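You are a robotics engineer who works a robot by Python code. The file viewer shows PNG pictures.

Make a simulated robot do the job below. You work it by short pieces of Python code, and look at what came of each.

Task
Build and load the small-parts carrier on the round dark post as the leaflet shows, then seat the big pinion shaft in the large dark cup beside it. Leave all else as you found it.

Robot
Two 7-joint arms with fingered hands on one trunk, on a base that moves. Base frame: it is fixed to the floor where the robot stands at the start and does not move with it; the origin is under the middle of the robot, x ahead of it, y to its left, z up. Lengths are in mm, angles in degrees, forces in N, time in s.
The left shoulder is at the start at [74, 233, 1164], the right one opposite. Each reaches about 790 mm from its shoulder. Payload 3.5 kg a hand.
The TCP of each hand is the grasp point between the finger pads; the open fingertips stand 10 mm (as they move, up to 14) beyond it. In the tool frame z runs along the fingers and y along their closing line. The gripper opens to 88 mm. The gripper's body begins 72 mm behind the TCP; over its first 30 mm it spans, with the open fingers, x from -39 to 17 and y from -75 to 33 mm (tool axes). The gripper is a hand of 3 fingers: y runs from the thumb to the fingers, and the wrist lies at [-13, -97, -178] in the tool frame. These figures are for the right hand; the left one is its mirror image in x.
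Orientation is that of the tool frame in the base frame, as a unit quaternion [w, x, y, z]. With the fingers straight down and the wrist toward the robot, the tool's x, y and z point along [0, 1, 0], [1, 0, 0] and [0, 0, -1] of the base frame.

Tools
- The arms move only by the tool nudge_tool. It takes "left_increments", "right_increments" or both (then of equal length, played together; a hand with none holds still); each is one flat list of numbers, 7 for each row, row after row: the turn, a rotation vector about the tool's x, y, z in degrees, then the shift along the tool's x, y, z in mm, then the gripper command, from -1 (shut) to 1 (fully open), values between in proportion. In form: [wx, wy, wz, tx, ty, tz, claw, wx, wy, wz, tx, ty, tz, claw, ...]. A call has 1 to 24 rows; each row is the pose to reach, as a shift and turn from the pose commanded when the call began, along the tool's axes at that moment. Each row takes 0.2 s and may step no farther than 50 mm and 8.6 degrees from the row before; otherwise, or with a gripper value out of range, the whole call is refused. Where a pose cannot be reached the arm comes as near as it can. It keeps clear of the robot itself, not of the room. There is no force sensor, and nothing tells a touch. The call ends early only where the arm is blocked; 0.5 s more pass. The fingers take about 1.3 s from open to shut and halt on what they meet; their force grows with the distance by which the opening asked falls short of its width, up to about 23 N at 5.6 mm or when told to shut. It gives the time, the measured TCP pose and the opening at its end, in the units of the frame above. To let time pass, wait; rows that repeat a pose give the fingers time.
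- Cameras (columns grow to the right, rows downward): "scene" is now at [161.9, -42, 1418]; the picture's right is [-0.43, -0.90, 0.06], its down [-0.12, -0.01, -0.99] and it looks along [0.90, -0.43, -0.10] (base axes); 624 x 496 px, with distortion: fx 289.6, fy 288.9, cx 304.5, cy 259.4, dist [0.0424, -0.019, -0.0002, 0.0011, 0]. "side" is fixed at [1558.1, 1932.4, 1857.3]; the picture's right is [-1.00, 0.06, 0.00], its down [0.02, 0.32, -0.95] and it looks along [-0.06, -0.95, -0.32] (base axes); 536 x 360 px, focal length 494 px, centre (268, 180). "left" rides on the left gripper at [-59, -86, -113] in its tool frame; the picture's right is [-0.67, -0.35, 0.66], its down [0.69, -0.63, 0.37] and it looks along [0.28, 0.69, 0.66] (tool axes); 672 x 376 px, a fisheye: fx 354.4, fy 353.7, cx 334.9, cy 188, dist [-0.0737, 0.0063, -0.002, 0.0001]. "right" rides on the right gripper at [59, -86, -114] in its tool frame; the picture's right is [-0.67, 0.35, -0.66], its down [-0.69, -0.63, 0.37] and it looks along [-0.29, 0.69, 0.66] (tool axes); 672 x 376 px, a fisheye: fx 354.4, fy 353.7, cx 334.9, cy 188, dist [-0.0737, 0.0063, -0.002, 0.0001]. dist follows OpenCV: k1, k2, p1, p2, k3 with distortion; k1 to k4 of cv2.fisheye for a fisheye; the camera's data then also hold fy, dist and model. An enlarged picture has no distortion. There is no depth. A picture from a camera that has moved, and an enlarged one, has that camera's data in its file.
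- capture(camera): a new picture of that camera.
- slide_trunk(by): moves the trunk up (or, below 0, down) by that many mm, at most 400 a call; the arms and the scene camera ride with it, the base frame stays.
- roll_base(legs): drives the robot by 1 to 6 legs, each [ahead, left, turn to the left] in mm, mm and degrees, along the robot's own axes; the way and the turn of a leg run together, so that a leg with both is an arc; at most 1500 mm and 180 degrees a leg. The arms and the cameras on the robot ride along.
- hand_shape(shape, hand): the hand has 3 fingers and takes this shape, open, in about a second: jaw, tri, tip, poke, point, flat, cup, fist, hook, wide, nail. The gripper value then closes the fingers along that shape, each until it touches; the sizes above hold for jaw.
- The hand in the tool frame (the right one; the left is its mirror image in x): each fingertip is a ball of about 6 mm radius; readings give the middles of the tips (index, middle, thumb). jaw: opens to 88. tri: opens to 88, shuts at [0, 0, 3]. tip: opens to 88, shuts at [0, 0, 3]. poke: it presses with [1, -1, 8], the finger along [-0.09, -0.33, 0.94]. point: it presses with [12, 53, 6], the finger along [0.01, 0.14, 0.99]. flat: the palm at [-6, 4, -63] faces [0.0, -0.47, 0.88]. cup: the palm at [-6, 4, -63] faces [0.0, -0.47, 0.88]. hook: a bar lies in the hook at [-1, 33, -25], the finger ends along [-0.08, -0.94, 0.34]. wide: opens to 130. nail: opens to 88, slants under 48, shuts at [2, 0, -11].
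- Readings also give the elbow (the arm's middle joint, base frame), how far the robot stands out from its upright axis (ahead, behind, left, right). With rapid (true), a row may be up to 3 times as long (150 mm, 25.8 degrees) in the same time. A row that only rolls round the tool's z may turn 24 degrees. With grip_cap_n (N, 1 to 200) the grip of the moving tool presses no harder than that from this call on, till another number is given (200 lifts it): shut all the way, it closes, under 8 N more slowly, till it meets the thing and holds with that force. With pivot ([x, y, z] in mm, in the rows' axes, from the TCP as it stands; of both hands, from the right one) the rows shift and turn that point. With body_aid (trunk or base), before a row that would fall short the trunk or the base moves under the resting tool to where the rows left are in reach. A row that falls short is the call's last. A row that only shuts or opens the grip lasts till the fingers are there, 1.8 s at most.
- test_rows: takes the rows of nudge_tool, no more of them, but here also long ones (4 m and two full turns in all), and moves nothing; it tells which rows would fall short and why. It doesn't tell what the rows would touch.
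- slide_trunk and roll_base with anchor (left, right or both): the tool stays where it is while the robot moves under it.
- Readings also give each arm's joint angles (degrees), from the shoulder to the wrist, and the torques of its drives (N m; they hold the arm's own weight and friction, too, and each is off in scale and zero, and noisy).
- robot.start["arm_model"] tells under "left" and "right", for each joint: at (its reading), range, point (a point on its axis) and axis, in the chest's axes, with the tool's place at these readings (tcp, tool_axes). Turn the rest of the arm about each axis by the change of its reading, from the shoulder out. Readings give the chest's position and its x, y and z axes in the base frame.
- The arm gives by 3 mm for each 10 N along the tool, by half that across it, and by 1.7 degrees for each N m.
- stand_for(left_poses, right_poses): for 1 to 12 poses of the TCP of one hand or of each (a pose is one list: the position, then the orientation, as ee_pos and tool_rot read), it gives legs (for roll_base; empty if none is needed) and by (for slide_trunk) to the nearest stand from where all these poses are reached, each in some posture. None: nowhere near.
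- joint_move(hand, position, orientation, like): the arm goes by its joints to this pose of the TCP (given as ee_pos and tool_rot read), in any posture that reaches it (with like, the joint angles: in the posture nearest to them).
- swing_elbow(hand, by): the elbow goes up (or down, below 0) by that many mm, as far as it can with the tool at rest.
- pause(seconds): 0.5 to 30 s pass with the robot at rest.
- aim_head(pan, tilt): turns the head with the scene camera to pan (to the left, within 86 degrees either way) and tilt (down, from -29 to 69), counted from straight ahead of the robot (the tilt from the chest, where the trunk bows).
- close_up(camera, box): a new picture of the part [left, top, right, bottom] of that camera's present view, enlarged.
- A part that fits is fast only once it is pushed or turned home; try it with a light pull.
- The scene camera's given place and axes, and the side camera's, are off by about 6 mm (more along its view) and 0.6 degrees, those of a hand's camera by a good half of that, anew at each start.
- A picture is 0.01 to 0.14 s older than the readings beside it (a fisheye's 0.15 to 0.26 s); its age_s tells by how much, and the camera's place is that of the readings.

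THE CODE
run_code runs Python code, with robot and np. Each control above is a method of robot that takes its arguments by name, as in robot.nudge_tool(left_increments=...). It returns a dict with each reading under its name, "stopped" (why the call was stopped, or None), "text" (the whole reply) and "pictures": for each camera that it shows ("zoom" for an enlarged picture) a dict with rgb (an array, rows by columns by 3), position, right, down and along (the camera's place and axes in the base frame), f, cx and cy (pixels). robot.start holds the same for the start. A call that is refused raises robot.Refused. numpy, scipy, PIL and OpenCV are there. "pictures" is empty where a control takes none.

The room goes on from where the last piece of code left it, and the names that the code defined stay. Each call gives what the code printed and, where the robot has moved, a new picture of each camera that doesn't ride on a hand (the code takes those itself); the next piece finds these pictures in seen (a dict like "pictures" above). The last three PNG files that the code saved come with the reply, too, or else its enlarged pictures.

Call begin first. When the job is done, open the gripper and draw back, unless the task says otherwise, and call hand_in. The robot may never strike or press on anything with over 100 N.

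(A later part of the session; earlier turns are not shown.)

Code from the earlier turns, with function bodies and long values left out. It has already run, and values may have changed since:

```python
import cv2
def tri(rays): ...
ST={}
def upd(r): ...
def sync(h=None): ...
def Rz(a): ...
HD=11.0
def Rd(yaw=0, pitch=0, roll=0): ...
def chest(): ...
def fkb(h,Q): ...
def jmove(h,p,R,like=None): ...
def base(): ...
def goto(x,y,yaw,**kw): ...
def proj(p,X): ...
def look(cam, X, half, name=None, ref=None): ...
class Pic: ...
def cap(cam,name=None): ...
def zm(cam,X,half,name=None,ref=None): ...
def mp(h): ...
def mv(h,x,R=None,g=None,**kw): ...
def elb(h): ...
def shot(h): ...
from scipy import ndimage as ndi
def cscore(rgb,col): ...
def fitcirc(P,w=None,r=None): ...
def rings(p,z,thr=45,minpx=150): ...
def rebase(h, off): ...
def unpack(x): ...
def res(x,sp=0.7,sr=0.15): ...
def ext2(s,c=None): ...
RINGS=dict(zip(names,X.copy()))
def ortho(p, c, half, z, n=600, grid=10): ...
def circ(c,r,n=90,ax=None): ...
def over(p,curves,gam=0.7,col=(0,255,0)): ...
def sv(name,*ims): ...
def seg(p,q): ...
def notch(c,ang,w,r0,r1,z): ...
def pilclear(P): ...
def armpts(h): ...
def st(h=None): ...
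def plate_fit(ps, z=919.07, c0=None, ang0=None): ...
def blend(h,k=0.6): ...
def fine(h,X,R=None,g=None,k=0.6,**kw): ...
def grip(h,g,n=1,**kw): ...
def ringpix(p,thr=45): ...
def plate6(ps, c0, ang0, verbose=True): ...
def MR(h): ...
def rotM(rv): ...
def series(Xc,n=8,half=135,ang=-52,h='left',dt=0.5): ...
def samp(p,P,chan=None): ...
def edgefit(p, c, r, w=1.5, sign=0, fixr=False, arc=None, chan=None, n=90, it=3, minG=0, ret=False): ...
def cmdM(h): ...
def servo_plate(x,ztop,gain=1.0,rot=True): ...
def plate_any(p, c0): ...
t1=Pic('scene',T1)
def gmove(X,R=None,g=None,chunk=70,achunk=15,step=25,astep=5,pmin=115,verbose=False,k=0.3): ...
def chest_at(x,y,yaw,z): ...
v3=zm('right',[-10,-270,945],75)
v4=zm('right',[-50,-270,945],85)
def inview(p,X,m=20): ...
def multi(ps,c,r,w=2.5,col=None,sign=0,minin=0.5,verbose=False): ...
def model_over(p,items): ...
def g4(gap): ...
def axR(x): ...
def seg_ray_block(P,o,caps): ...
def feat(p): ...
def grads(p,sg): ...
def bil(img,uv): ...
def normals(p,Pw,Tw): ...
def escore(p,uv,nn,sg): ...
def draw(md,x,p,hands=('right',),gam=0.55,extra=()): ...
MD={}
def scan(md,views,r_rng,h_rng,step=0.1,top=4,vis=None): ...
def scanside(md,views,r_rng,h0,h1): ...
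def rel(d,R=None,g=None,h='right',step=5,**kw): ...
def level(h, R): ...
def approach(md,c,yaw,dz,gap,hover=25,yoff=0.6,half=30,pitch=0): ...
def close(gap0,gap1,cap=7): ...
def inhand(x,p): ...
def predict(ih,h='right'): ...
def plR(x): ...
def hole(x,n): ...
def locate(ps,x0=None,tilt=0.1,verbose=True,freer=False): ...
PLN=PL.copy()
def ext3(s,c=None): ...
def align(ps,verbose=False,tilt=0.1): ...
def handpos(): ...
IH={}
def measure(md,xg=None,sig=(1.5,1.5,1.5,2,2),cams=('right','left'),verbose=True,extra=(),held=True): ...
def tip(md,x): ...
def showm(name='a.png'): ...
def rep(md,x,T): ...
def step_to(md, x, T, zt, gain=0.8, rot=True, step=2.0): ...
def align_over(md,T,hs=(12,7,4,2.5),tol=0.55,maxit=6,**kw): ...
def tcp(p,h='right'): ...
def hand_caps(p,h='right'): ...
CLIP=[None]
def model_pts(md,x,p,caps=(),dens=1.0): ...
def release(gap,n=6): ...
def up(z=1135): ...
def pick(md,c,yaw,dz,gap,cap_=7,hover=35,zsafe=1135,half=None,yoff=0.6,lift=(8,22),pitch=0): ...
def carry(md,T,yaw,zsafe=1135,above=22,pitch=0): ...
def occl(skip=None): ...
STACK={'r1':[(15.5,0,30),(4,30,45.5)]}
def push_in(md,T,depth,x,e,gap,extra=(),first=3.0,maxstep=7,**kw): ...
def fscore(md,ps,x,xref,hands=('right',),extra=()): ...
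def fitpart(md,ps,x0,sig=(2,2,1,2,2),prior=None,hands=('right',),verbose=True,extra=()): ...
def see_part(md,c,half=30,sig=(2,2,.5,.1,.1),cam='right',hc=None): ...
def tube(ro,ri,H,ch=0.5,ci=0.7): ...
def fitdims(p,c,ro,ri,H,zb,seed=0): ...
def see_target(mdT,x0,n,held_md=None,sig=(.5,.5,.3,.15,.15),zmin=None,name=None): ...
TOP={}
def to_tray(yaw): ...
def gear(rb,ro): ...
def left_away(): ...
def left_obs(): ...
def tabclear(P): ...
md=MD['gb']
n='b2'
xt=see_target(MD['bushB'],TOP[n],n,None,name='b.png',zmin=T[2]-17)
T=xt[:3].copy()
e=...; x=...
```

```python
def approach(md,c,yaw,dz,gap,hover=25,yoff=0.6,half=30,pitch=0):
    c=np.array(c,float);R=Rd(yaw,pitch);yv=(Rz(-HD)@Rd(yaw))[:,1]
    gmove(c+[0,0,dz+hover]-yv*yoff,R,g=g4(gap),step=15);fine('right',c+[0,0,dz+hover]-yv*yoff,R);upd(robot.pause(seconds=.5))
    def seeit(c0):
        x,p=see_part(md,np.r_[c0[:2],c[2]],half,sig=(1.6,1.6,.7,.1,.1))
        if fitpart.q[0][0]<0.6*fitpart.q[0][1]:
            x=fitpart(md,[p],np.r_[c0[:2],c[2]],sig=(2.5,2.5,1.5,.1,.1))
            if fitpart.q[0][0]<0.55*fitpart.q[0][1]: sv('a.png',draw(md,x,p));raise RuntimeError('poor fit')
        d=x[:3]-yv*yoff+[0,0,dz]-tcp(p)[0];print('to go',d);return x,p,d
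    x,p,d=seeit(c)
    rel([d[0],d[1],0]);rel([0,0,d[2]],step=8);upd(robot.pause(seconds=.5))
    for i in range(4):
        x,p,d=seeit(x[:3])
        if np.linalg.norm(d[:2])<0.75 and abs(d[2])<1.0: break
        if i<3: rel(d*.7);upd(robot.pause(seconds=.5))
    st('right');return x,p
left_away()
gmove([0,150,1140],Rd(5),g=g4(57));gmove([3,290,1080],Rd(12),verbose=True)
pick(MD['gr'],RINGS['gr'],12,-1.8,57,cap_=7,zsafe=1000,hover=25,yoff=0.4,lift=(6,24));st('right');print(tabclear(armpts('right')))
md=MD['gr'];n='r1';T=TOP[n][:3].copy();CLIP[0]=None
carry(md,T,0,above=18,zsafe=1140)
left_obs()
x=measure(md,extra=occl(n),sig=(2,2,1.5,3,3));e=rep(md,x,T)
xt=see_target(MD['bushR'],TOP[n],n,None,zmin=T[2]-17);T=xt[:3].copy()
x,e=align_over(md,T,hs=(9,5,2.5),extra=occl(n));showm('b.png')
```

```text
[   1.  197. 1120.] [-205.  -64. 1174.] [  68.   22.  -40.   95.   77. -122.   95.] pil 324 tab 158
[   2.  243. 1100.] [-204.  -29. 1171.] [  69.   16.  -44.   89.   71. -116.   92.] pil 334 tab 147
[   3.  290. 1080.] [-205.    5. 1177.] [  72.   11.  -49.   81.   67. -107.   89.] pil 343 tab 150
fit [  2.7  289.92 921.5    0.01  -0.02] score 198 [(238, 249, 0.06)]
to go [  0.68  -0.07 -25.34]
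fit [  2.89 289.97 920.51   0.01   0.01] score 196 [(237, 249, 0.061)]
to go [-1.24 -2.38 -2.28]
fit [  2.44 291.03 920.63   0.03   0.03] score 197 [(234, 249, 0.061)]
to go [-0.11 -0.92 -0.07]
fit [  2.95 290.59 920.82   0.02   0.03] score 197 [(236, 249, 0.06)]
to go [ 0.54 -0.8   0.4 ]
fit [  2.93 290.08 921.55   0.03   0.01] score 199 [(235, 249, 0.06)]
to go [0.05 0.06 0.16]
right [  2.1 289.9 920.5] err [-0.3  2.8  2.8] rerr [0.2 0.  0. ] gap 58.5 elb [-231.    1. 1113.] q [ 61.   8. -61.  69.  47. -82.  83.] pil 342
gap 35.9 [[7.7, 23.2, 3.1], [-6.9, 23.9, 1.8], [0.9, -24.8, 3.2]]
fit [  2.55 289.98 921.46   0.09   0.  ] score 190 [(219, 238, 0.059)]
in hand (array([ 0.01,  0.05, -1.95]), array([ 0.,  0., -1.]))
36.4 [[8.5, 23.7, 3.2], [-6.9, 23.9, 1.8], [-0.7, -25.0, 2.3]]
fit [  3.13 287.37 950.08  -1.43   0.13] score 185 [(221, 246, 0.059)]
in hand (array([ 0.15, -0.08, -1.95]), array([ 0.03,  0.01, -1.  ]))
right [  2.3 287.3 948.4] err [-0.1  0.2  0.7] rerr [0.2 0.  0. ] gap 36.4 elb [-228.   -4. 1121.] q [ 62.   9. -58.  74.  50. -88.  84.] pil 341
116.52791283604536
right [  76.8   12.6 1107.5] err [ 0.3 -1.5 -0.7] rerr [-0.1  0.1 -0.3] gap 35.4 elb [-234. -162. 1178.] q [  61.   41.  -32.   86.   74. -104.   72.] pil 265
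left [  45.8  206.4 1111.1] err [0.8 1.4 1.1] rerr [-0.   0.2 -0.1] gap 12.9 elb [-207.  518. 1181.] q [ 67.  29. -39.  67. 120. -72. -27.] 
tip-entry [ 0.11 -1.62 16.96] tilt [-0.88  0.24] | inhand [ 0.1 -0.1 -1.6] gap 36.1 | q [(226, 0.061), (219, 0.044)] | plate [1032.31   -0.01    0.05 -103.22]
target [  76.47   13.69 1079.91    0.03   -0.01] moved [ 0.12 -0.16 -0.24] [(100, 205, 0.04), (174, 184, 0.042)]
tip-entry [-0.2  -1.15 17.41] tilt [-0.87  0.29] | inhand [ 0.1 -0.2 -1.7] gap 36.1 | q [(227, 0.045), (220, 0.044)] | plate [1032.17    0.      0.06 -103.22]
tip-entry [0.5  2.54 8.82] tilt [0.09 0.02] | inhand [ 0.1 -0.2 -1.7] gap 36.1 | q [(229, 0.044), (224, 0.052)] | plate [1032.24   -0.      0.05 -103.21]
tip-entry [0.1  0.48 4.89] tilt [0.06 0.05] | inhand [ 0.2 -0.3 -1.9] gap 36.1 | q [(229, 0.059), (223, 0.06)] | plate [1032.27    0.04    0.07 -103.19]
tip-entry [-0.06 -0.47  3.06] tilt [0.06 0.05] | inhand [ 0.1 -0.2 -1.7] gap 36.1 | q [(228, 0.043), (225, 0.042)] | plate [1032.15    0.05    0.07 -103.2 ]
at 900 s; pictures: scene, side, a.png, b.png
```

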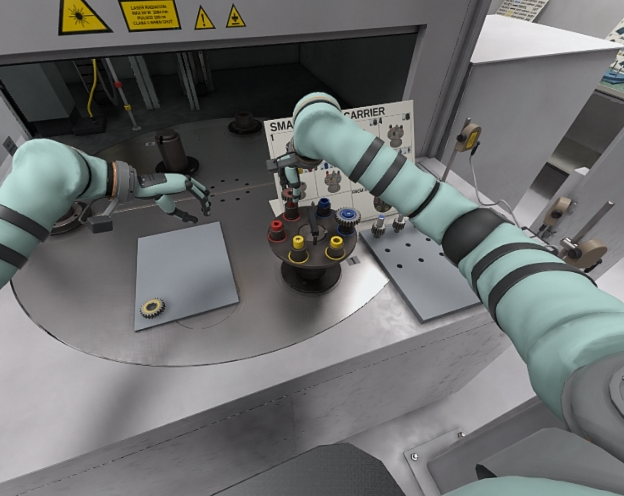

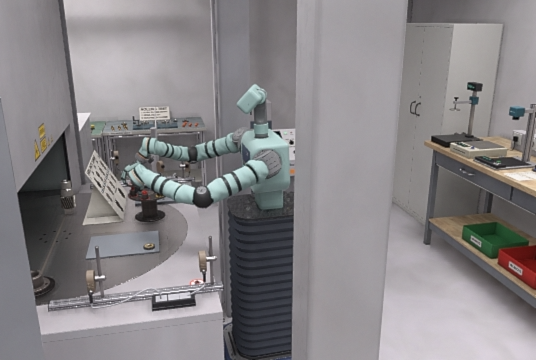

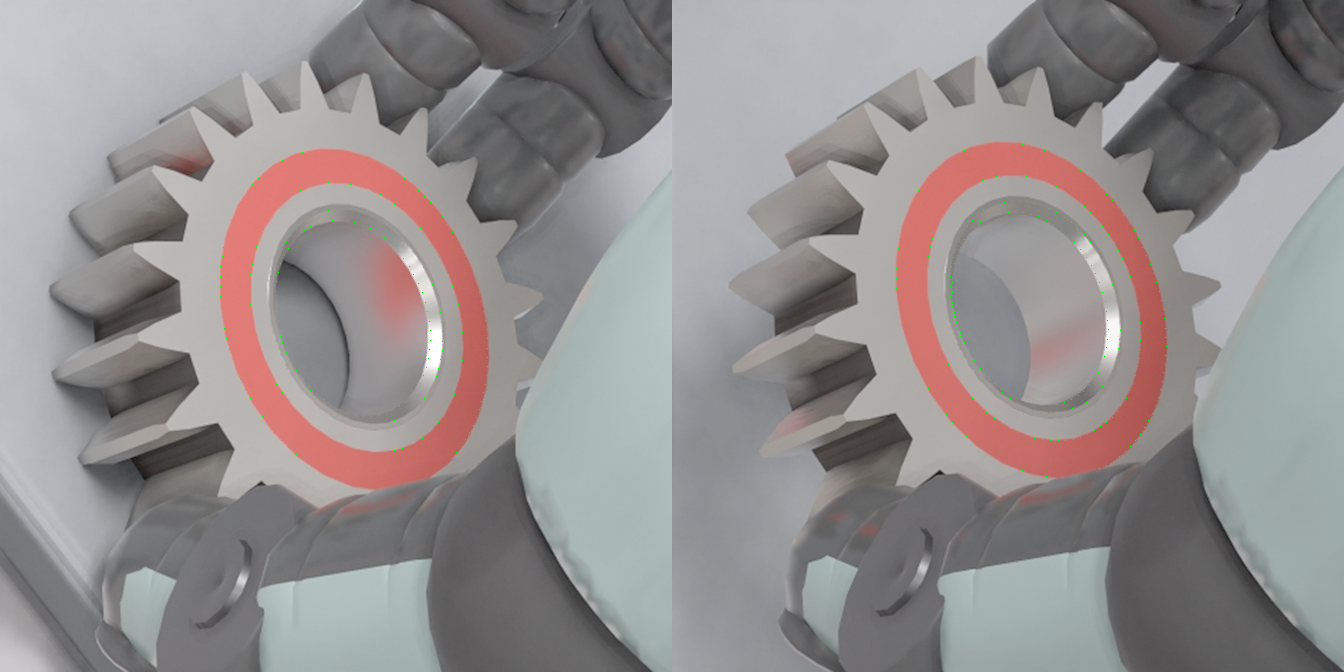

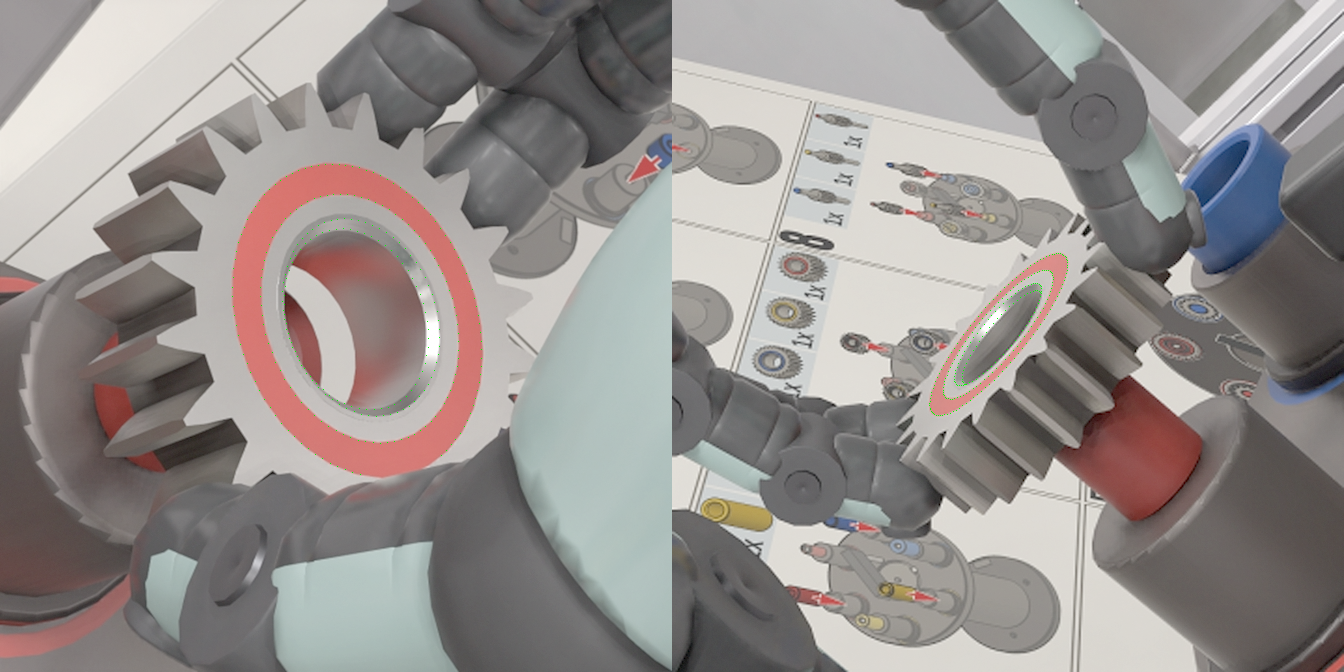

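```python
ok,x,e=push_in(md,T,16.8,x,e,55,extra=occl(n),maxstep=6);showm('b.png')
if ok:
    STACK[n]=[(15.5,0,30),(21.5,30,42),(7.7,42,47)];up()
    left_away()
    gmove([0,150,1140],Rd(10),g=g4(63));gmove([15,350,1060],Rd(25),verbose=True)
    pick(MD['gy'],RINGS['gy'],25,-1.8,63,cap_=7,zsafe=1000,hover=25,yoff=0.4,lift=(6,24));st('right');print(tabclear(armpts('right')))
```

```text
tip-entry [-0.27  0.43 -2.7 ] tilt [0.04 0.06] | inhand [ 0.2 -0.3 -1.8] gap 36.1 | q [(229, 0.045), (228, 0.061)] | plate [1032.12    0.07    0.1  -103.2 ]
tip-entry [-1.14  1.34 -8.65] tilt [-0.64 -0.04] | inhand [ 0.2 -0.3 -1.8] gap 36.1 | q [(228, 0.043), (229, 0.06)] | plate [1032.07    0.07    0.12 -103.2 ]
NOT IN: slip -0.11109673096958761
at 904 s; pictures: scene, side, a.png, b.png
```

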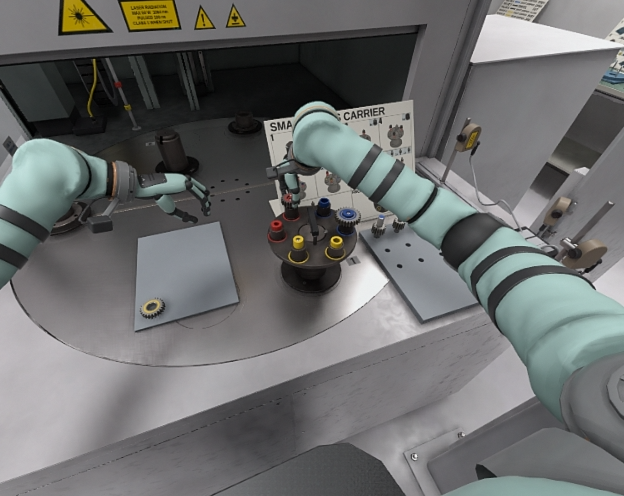

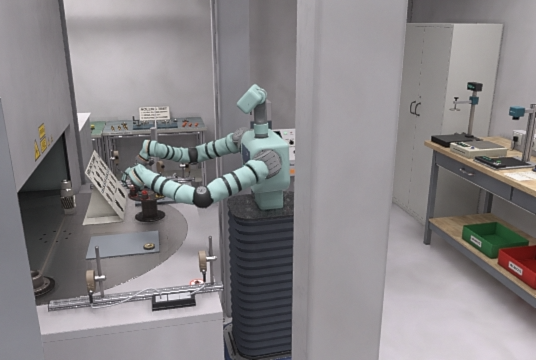

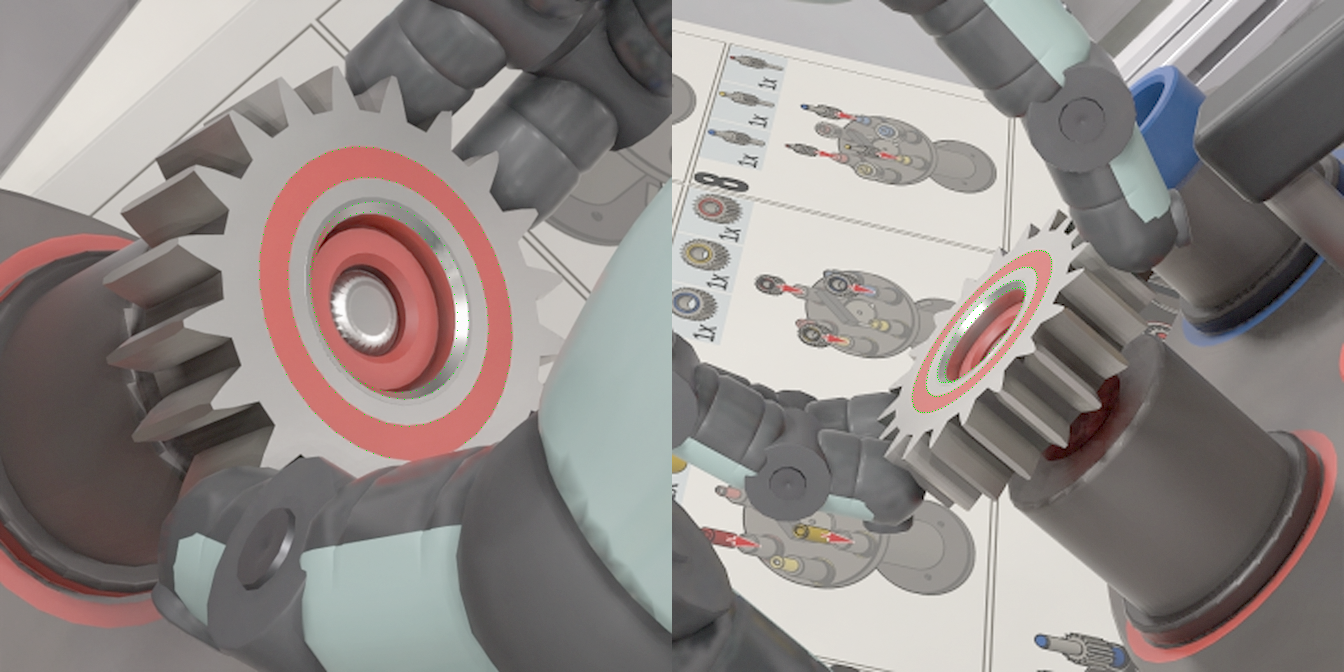

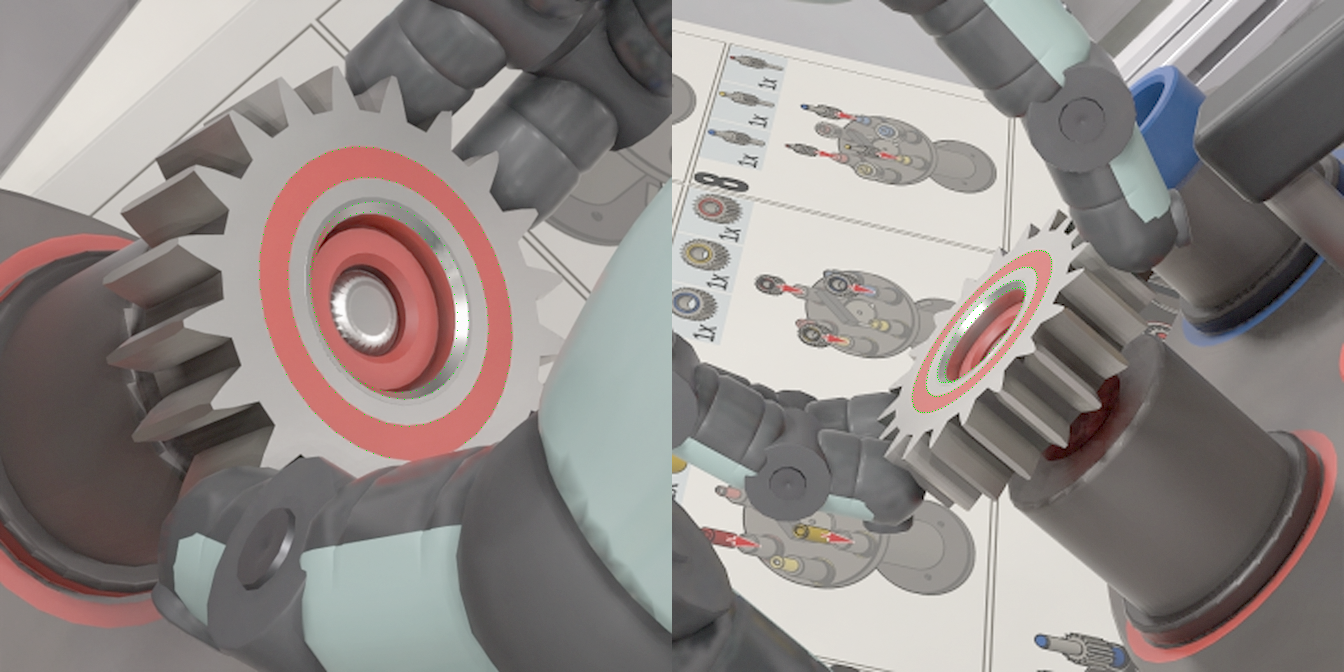

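```python
def push_in(md,T,depth,x,e,gap,extra=(),first=3.0,maxstep=7,ih0=None,maxtilt=4.5,**kw):
    ih0=IH['ih'][0].copy() if ih0 is None else ih0
    if e[2]>0:
        rel([-e[0]*.6,-e[1]*.6,-(e[2]+first)],step=1.3);x=measure(md,extra=extra,**kw);e=rep(md,x,T)
    for i in range(10):
        slip=IH['ih'][0][2]-ih0[2]
        if e[2]<-depth+0.6: break
        if slip<-1.3 or np.hypot(*x[3:])>maxtilt or np.hypot(*e[:2])>(1.6 if e[2]>-2.5 else 2.5):
            print('NOT IN: slip',slip);showm();return False,x,e
        t,R=tcp(measure.ps[0]);side=R@((IH['ih'][0]-ih0)*[1,1,0]);lean=axR(x)[:,2]*(md['L']+IH['ih'][0][2])
        d=np.clip(side[:2]*.6-lean[:2]*.45-e[:2]*.55,-1.3,1.3)
        rel([d[0],d[1],-min(maxstep,e[2]+depth)],step=1.3);x=measure(md,extra=extra,**kw);e=rep(md,x,T)
    else:
        showm();return False,x,e
    release(gap);x=measure(md,x,held=False,extra=extra,**kw);e=rep(md,x,T);showm();return True,x,e
ok,x,e=push_in(md,T,16.8,x,e,55,extra=occl(n),maxstep=5);showm('b.png')
if ok:
    STACK[n]=[(15.5,0,30),(21.5,30,42),(7.7,42,47)];up()
    left_away()
    gmove([0,150,1140],Rd(10),g=g4(63));gmove([15,350,1060],Rd(25),verbose=True)
    pick(MD['gy'],RINGS['gy'],25,-1.8,63,cap_=7,zsafe=1000,hover=25,yoff=0.4,lift=(6,24));st('right');print(tabclear(armpts('right')))
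```

```text
tip-entry [ -0.09  -0.5  -13.89] tilt [-0.18  0.65] | inhand [-0.  -0.1 -2. ] gap 36.6 | q [(207, 0.044), (197, 0.041)] | plate [1032.19    0.06    0.11 -103.21]
tip-entry [  0.13  -0.61 -16.12] tilt [-0.08  0.47] | inhand [-0.1 -0.  -1.9] gap 36.7 | q [(202, 0.045), (177, 0.063)] | plate [1032.11    0.05    0.12 -103.22]
tip-entry [ -0.48   0.25 -16.75] tilt [-0.06 -0.11] | inhand [ 0.3  0.  -2.1] gap 36.4 | q [(192, 0.043), (176, 0.062)] | plate [1032.19    0.04    0.1  -103.22]
tip-entry [ -0.52   0.16 -16.76] tilt [-0.11 -0.14] | inhand [ 0.3  0.  -2.1] gap 54.7 | q [(199, 0.046), (170, 0.056)] | plate [1032.16    0.05    0.1  -103.21]
[   4.  200. 1120.] [-201.  -70. 1182.] [  69.   25.  -43.   94.   77. -113.   86.] pil 320 tab 162
[   7.  250. 1100.] [-199.  -36. 1181.] [  71.   18.  -45.   87.   72. -108.   82.] pil 332 tab 150
[  11.  300. 1080.] [-199.    2. 1178.] [ 73.  11. -48.  77.  67. -99.  75.] pil 344 tab 148
[  15.  350. 1060.] [-204.   48. 1185.] [ 76.   3. -50.  64.  63. -89.  67.] pil 344 tab 162
fit [ 19.51 360.44 921.04   0.02   0.01] score 229 [(278, 297, 0.066)]
to go [ -0.52  -0.37 -25.52]
fit [ 18.48 359.38 921.68   0.02   0.  ] score 227 [(267, 297, 0.08)]
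to go [ 1.61  0.9  -0.52]
fit [ 18.12 359.95 920.44   0.02   0.04] score 229 [(271, 297, 0.064)]
to go [ 0.34 -0.23  0.46]
right [ 18.7 360.5 919.4] err [-0.3  0.5  0.8] rerr [ 0.2  0.  -0. ] gap 63.2 elb [-223.   73. 1164.] q [ 74.  -2. -72.  46.  58. -60.  65.] pil 344
gap 42.3 [[7.3, 27.2, 3.4], [-6.1, 27.6, 3.9], [-0.4, -27.8, 3.0]]
fit [ 17.88 360.1  920.38   0.12   0.09] score 225 [(268, 297, 0.071)]
in hand (array([-0.14,  0.44, -2.21]), array([ 0., -0., -1.]))
42.3 [[7.3, 27.2, 3.4], [-6.1, 27.6, 3.9], [-0.4, -27.8, 3.0]]
fit [ 20.36 359.95 950.35   0.93   0.25] score 218 [(271, 295, 0.065)]
in hand (array([-0.06,  0.24, -2.12]), array([-0.01, -0.01, -1.  ]))
right [ 21.2 359.8 950.1] err [ 2.2 -0.2  1.5] rerr [ 0.2  0.  -0. ] gap 42.3 elb [-213.   64. 1185.] q [ 79.   1. -75.  51.  64. -62.  68.] pil 346
150.53956505125723
at 937 s; pictures: scene, side, b.png, a.png
```

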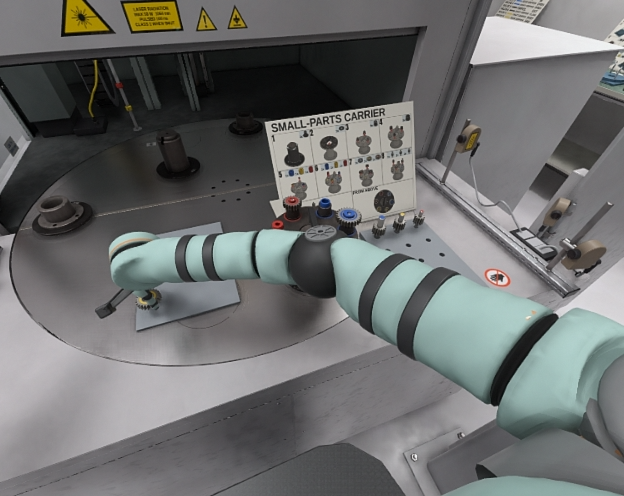

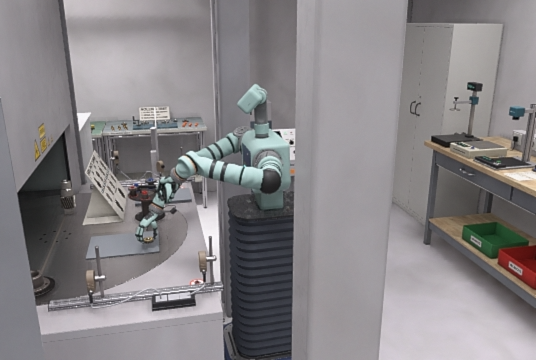

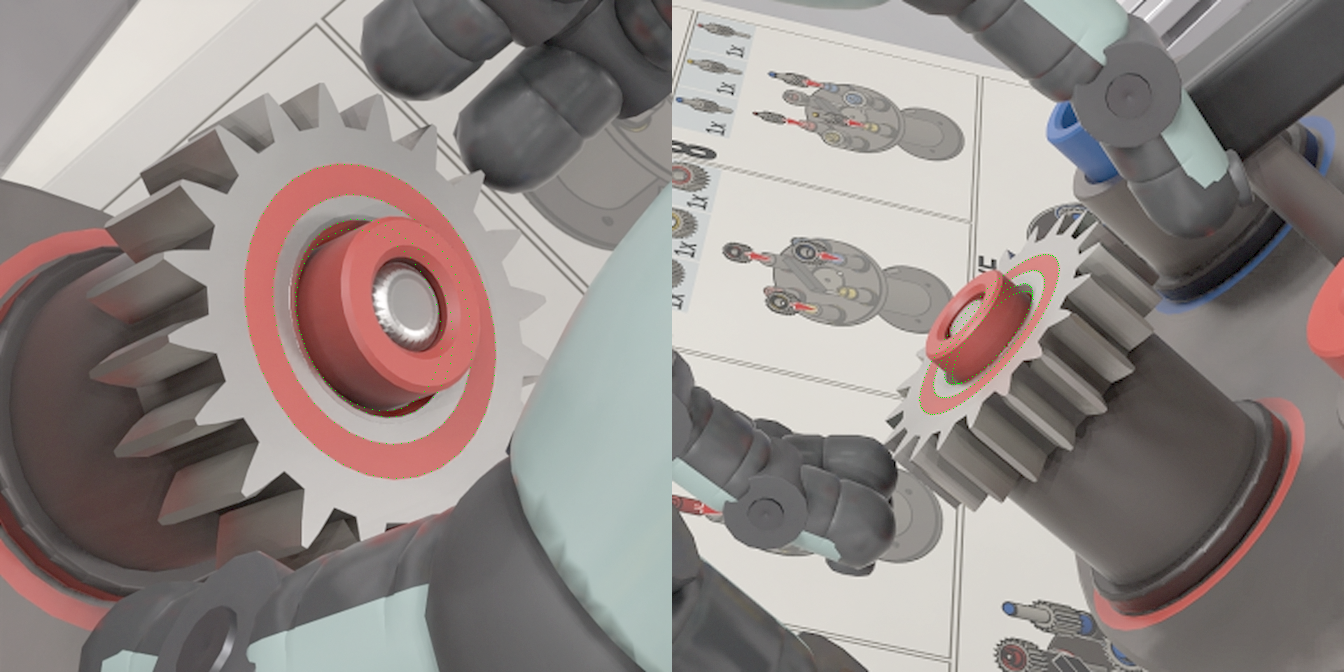

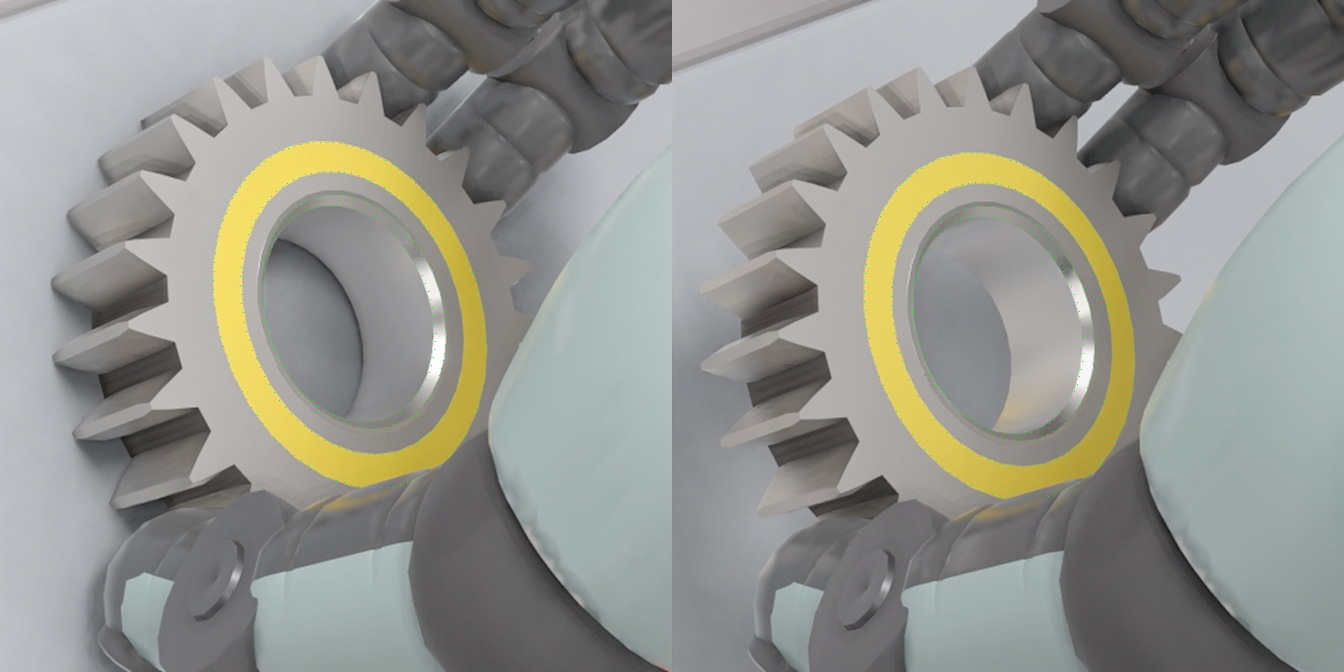

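```python
md=MD['gy'];n='y1';T=TOP[n][:3].copy();CLIP[0]=None
carry(md,T,0,above=18,zsafe=1140)
left_obs()
x=measure(md,extra=occl(n),sig=(2,2,1.5,3,3));e=rep(md,x,T)
xt=see_target(MD['bushY'],TOP[n],n,None,zmin=T[2]-17);T=xt[:3].copy()
x,e=align_over(md,T,hs=(9,5,2.5),extra=occl(n));showm('b.png')
if np.hypot(*e[:2])<0.7 and np.hypot(*x[3:])<1.6:
    ok,x,e=push_in(md,T,16.8,x,e,61,extra=occl(n),maxstep=5)
    if ok: STACK[n]=[(15.5,0,30),(24.5,30,42),(9.7,42,47)];up()
```

```text
right [ -52.9   45.  1109.4] err [-0.8  1.1  1.4] rerr [-0.2 -0.1 -0.1] gap 42.2 elb [-267. -232. 1288.] q [ 77.  64. -67. 121.  85. -95. 105.] pil 199
left [  45.   204.6 1108.1] err [-0.  -0.4 -1.9] rerr [-0.   0.1  0.1] gap 12.9 elb [-207.  515. 1181.] q [ 66.  28. -39.  67. 119. -71. -27.] 
tip-entry [-0.76 -0.66 19.49] tilt [ 0.85 -0.06] | inhand [-0.4 -0.  -2.1] gap 42.2 | q [(280, 0.06), (263, 0.062)] | plate [1033.99   -0.02    0.   -103.12]
target [ -51.82   44.11 1080.12   -0.02   -0.  ] moved [-0.09  0.07  0.04] [(118, 235, 0.062), (206, 212, 0.04)]
tip-entry [-0.79 -0.38 19.62] tilt [ 0.88 -0.06] | inhand [-0.2 -0.1 -2.1] gap 42.2 | q [(271, 0.061), (256, 0.072)] | plate [1034.21   -0.04    0.02 -103.13]
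tip-entry [0.62 1.47 8.25] tilt [0.49 0.09] | inhand [ 0.2 -0.  -2.1] gap 42.2 | q [(275, 0.062), (255, 0.064)] | plate [1033.89   -0.05    0.04 -103.14]
tip-entry [0.09 0.32 5.57] tilt [0.4  0.07] | inhand [ 0.1  0.1 -2. ] gap 42.2 | q [(278, 0.062), (265, 0.063)] | plate [1033.75   -0.01    0.02 -103.15]
tip-entry [ 0.17 -0.18  2.51] tilt [0.46 0.12] | inhand [ 0.  -0.  -2.1] gap 42.2 | q [(276, 0.062), (268, 0.065)] | plate [1033.86   -0.03    0.02 -103.13]
tip-entry [ 0.37 -0.7  -2.33] tilt [0.79 0.11] | inhand [-0. -0. -2.] gap 42.2 | q [(278, 0.064), (267, 0.065)] | plate [1033.89   -0.03    0.03 -103.14]
tip-entry [ 0.47  0.1  -8.05] tilt [0.45 0.07] | inhand [-0.1  0.  -2. ] gap 42.2 | q [(276, 0.062), (258, 0.063)] | plate [1033.9    -0.03    0.04 -103.13]
tip-entry [  0.8   -0.58 -12.6 ] tilt [ 0.32 -0.01] | inhand [-0.1  0.  -2. ] gap 42.2 | q [(269, 0.046), (250, 0.062)] | plate [1033.9    -0.03    0.02 -103.14]
tip-entry [  0.31   0.19 -16.78] tilt [-0.1  0.1] | inhand [-0.1  0.1 -1.9] gap 42.2 | q [(217, 0.057), (198, 0.078)] | plate [1033.87   -0.02   -0.   -103.14]
tip-entry [  0.1    0.28 -16.82] tilt [-0.16  0.01] | inhand [-0.1  0.1 -1.9] gap 62.4 | q [(225, 0.046), (203, 0.084)] | plate [1033.9    -0.03    0.03 -103.14]
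at 968 s; pictures: scene, side, b.png, a.png
```

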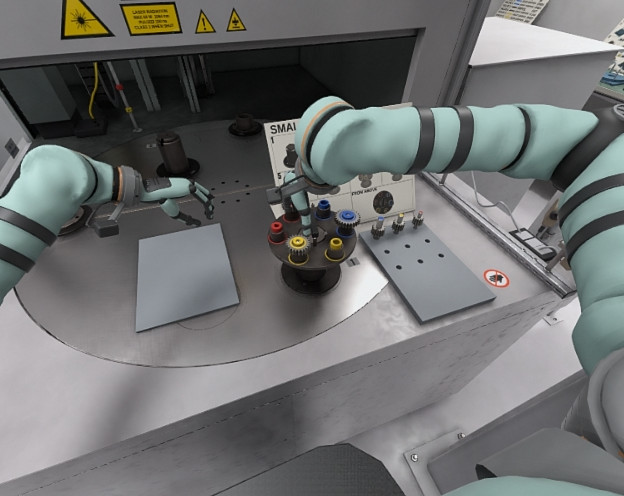

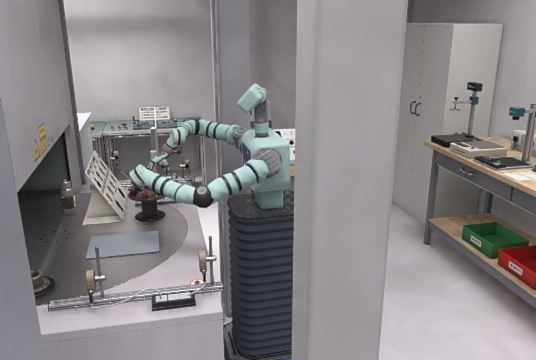

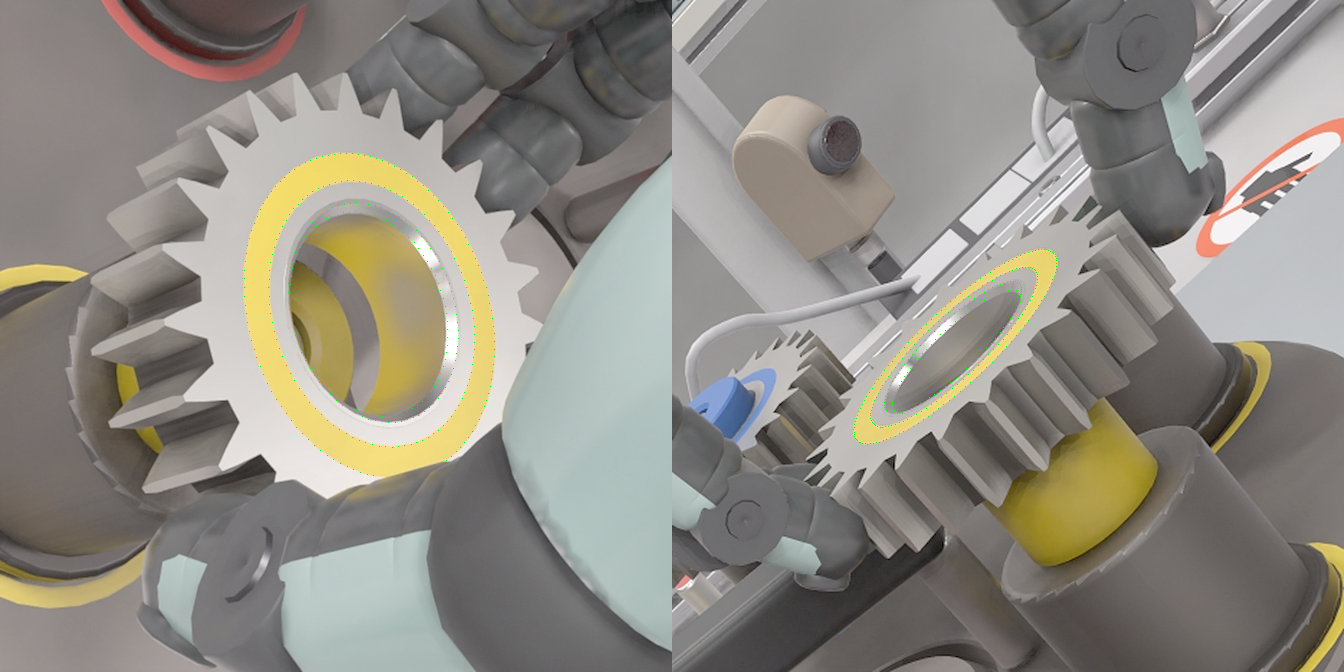

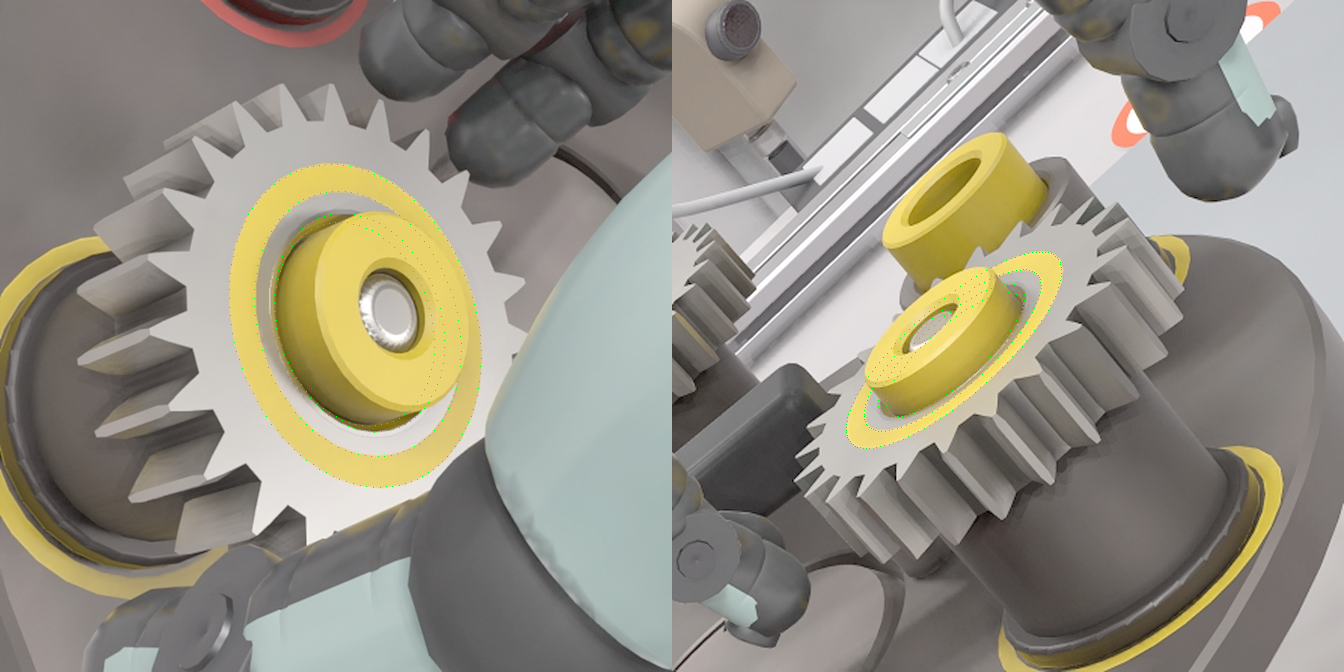

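```python
gmove([-40,-20,1160],Rd(5));upd(robot.swing_elbow(hand='right',by=-150));st('right')
r=upd(robot.slide_trunk(by=65,anchor='both'));sync();st();print(ST['chest position'],r['stopped'])
CLIP[0]=None
gmove([-30,-200,1150],Rd(10),g=g4(60),verbose=True);gmove([-20,-290,1040],Rd(5),verbose=True);upd(robot.pause(seconds=.5))
b=cap('right');PIN={'B':[41.5,-215,986],'Y':[40,-277,982.5],'R':[39.5,-340,975.3]}
pv1={k:zm('right',np.array(c)-[0,0,28],45,ref=b) for k,c in PIN.items()}
gmove([10,-350,1030],Rd(-25),verbose=True);upd(robot.pause(seconds=.5))
b=cap('right');pv2={k:zm('right',np.array(c)-[0,0,28],45,ref=b) for k,c in PIN.items()}
b=cap('scene');pv3={k:zm('scene',np.array(c)-[0,0,28],90,ref=b) for k,c in PIN.items()}
sv('a.png',*[cv2.resize(p.rgb,(448,448)) for p in pv1.values()]);sv('b.png',*[cv2.resize(p.rgb,(448,448)) for p in pv2.values()])
```

```text
right [ -39.   -20.2 1158.7] err [ 1.  -0.2 -1.3] rerr [ 0.3 -0.   0.3] gap 62.6 elb [-282. -225. 1168.] q [  50.   51.  -17.  116.   97. -127.   86.] pil 197
left [  44.4  203.5 1105.7] err [0. 0. 0.] rerr [-0.  0. -0.] gap 12.9 elb [-221.  499. 1217.] q [ 61.  24. -40.  59. 119. -69. -38.] 
right [ -39.1  -19.8 1158.5] err [0. 0. 0.] rerr [ 0. -0. -0.] gap 62.6 elb [-309. -207. 1182.] q [  39.   44.  -17.  115.   82. -119.   76.] pil 189
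[1424.3, -289.7, 1324.7] None
[ -36.  -80. 1156.] [-334. -234. 1187.] [  34.   49.  -10.  112.   84. -113.   63.] pil 151 tab 267
[ -33. -140. 1153.] [-359. -252. 1187.] [  29.   52.   -2.  106.   86. -107.   49.] pil 128 tab 279
[ -30. -200. 1150.] [-372. -260. 1190.] [  27.   53.    4.   98.   88. -104.   36.] pil 114 tab 296
  swung [-352. -220. 1153.] [  29.   42.   14.   98.   85. -118.   34.] pil 160 tab 257
[ -27. -230. 1113.] [-362. -219. 1140.] [  26.   39.   17.   93.   79. -112.   25.] pil 161 tab 248
[ -23. -260. 1077.] [-370. -213. 1131.] [  24.   38.   19.   87.   74. -103.   16.] pil 159 tab 237
[ -20. -290. 1040.] [-371. -212. 1128.] [ 24.  38.  20.  78.  70. -94.   7.] pil 156 tab 225
[ -10. -310. 1037.] [-365. -211. 1134.] [ 26.  38.  20.  75.  62. -91.  14.] pil 161 tab 225
[   0. -330. 1033.] [-355. -209. 1140.] [ 28.  37.  20.  71.  54. -88.  20.] pil 169 tab 224
[  10. -350. 1030.] [-345. -205. 1146.] [ 30.  37.  20.  66.  45. -85.  28.] pil 177 tab 226
at 983 s; pictures: scene, side, a.png, b.png
```

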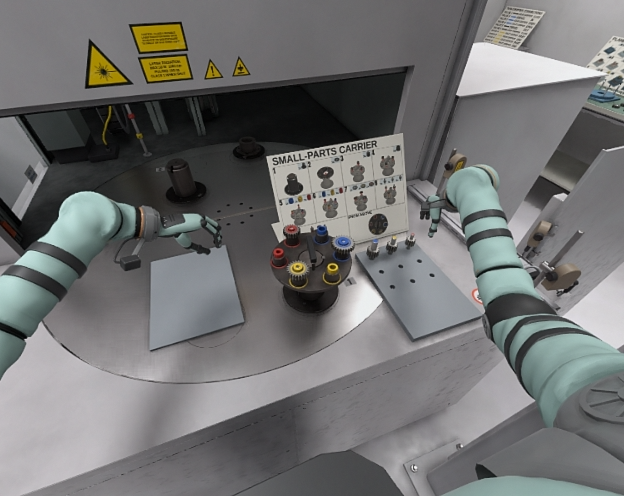

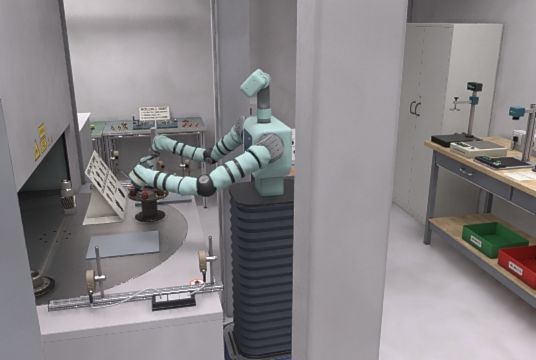

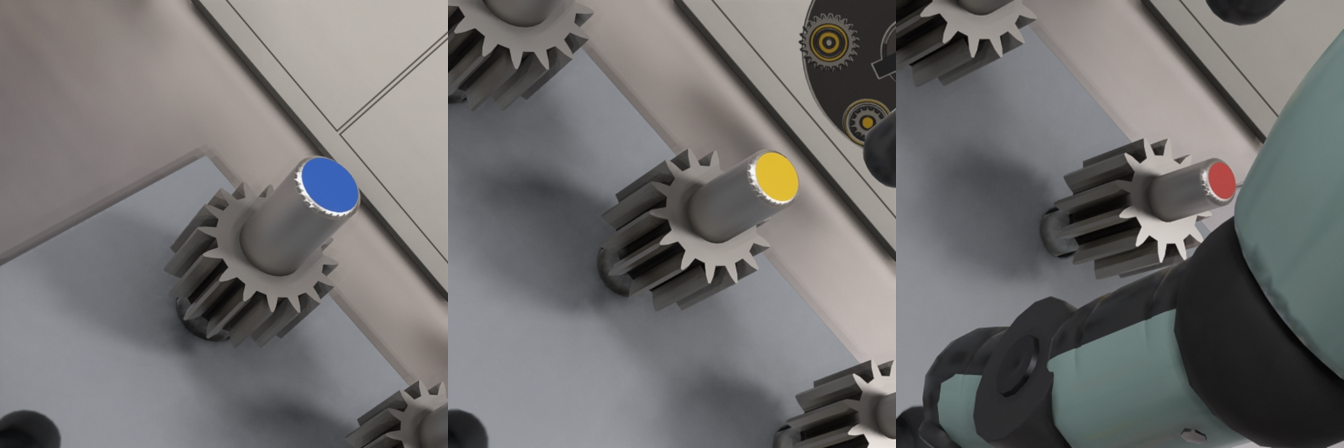

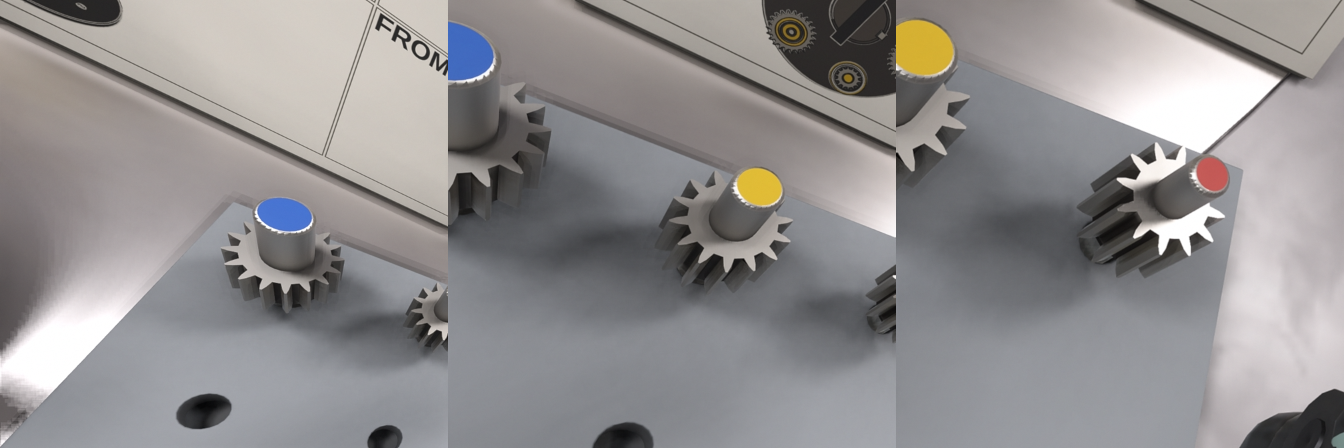

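```python
PD={}
for k_,col,rs,rc in(('B','b',8,6.9),('Y','y',6.5,5.4),('R','r',5,3.9)):
    rays=[];rr=[]
    for p in(pv1[k_],pv2[k_],pv3[k_],v3,v4,t1):
        c=np.array(PIN[k_],float)
        if not inview(p,c,15): continue
        s=cscore(p.rgb,col);lab,n_=ndi.label(s>60);u,v=p.proj(c);best=None
        for i in range(1,n_+1):
            vv,uu=np.nonzero(lab==i)
            if len(uu)<40: continue
            P=p.onz(np.c_[uu,vv],c[2]);d=np.linalg.norm(P.mean(0)-c)
            if d<9 and (best is None or len(uu)>best[1]): best=(P.mean(0),len(uu))
        if best is None: continue
        e_=edgefit(p,best[0],rc,w=1.2,sign=-1,chan=s)
        o=p.ext()[0];d=e_[0]-o;rays.append((o,d/np.linalg.norm(d)));rr.append(e_[1])
    c,res_=tri(rays);PIN[k_]=c;print(k_,c,np.round(res_,1),rr)
    vs=[]
    for p in(pv1[k_],pv2[k_]):
        e_=edgefit(p,c,rc,w=2,sign=-1,chan=cscore(p.rgb,col));vs.append((p,np.r_[e_[0],0,0]));print('  cap',e_)
    m=dict(circ=[],side=[],solid=[(rs,-30,0)])
    print('  side',scanside(m,vs,(rs-1,rs+1),-15,-3),'junction',scan(m,vs,(rs-.2,rs+.2),(-30,-12),vis=(rs+.3,-15)))
    PD[k_]=vs
ims=[]
for k_,h in(('B',-23),('Y',-21),('R',-18)):
    p,x_=PD[k_][1];ims.append(ortho(p,x_[:3],22,x_[2]+h,440,5))
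sv('a.png',*ims)
sv('b.png',*[cv2.resize(over(pv3[k_],[np.array([PIN[k_]+[0,0,-h] for h in range(0,70,5)])]),(560,446))[:,56:504] for k_ in 'BYR'])
```

```text
B [  44.15 -218.27  986.73] [1.4 1.1 0.3 0.4] [6.84, 6.71, 6.77, 6.65]
  cap (array([  46.04, -218.29,  986.73]), 6.8, 1.0)
  cap (array([  42.95, -218.61,  986.73]), 6.67, 1.0)
  side 7.9 junction [(8.2, -30.0, 0.58), (8.0, -29.2, 0.52), (7.9, -12.4, 0.18), (7.9, -14.0, 0.17)]
Y [  41.15 -279.39  982.32] [1.4 0.8 0.6 1.2 1.2 0.8] [5.23, 5.14, 5.22, 5.11, 5.17, 5.17]
  cap (array([  42.82, -280.22,  982.32]), 5.23, 1.0)
  cap (array([  40.46, -279.91,  982.32]), 5.15, 1.0)
  side 6.35 junction [(6.5, -23.4, 0.6), (6.5, -23.1, 0.6), (6.4, -24.4, 0.59), (6.6, -21.8, 0.51)]
R [  39.61 -341.06  976.15] [1.3 0.6 0.4 0.5] [3.77, 3.73, 3.75, 3.59]
  cap (array([  41.23, -341.98,  976.15]), 3.76, 1.0)
  cap (array([  38.92, -340.95,  976.15]), 3.71, 1.0)
  side 4.9 junction [(5.1, -16.3, 0.58), (5.1, -17.1, 0.56), (5.1, -18.1, 0.54), (5.2, -23.3, 0.18)]
at 983 s; pictures: a.png, b.png
```

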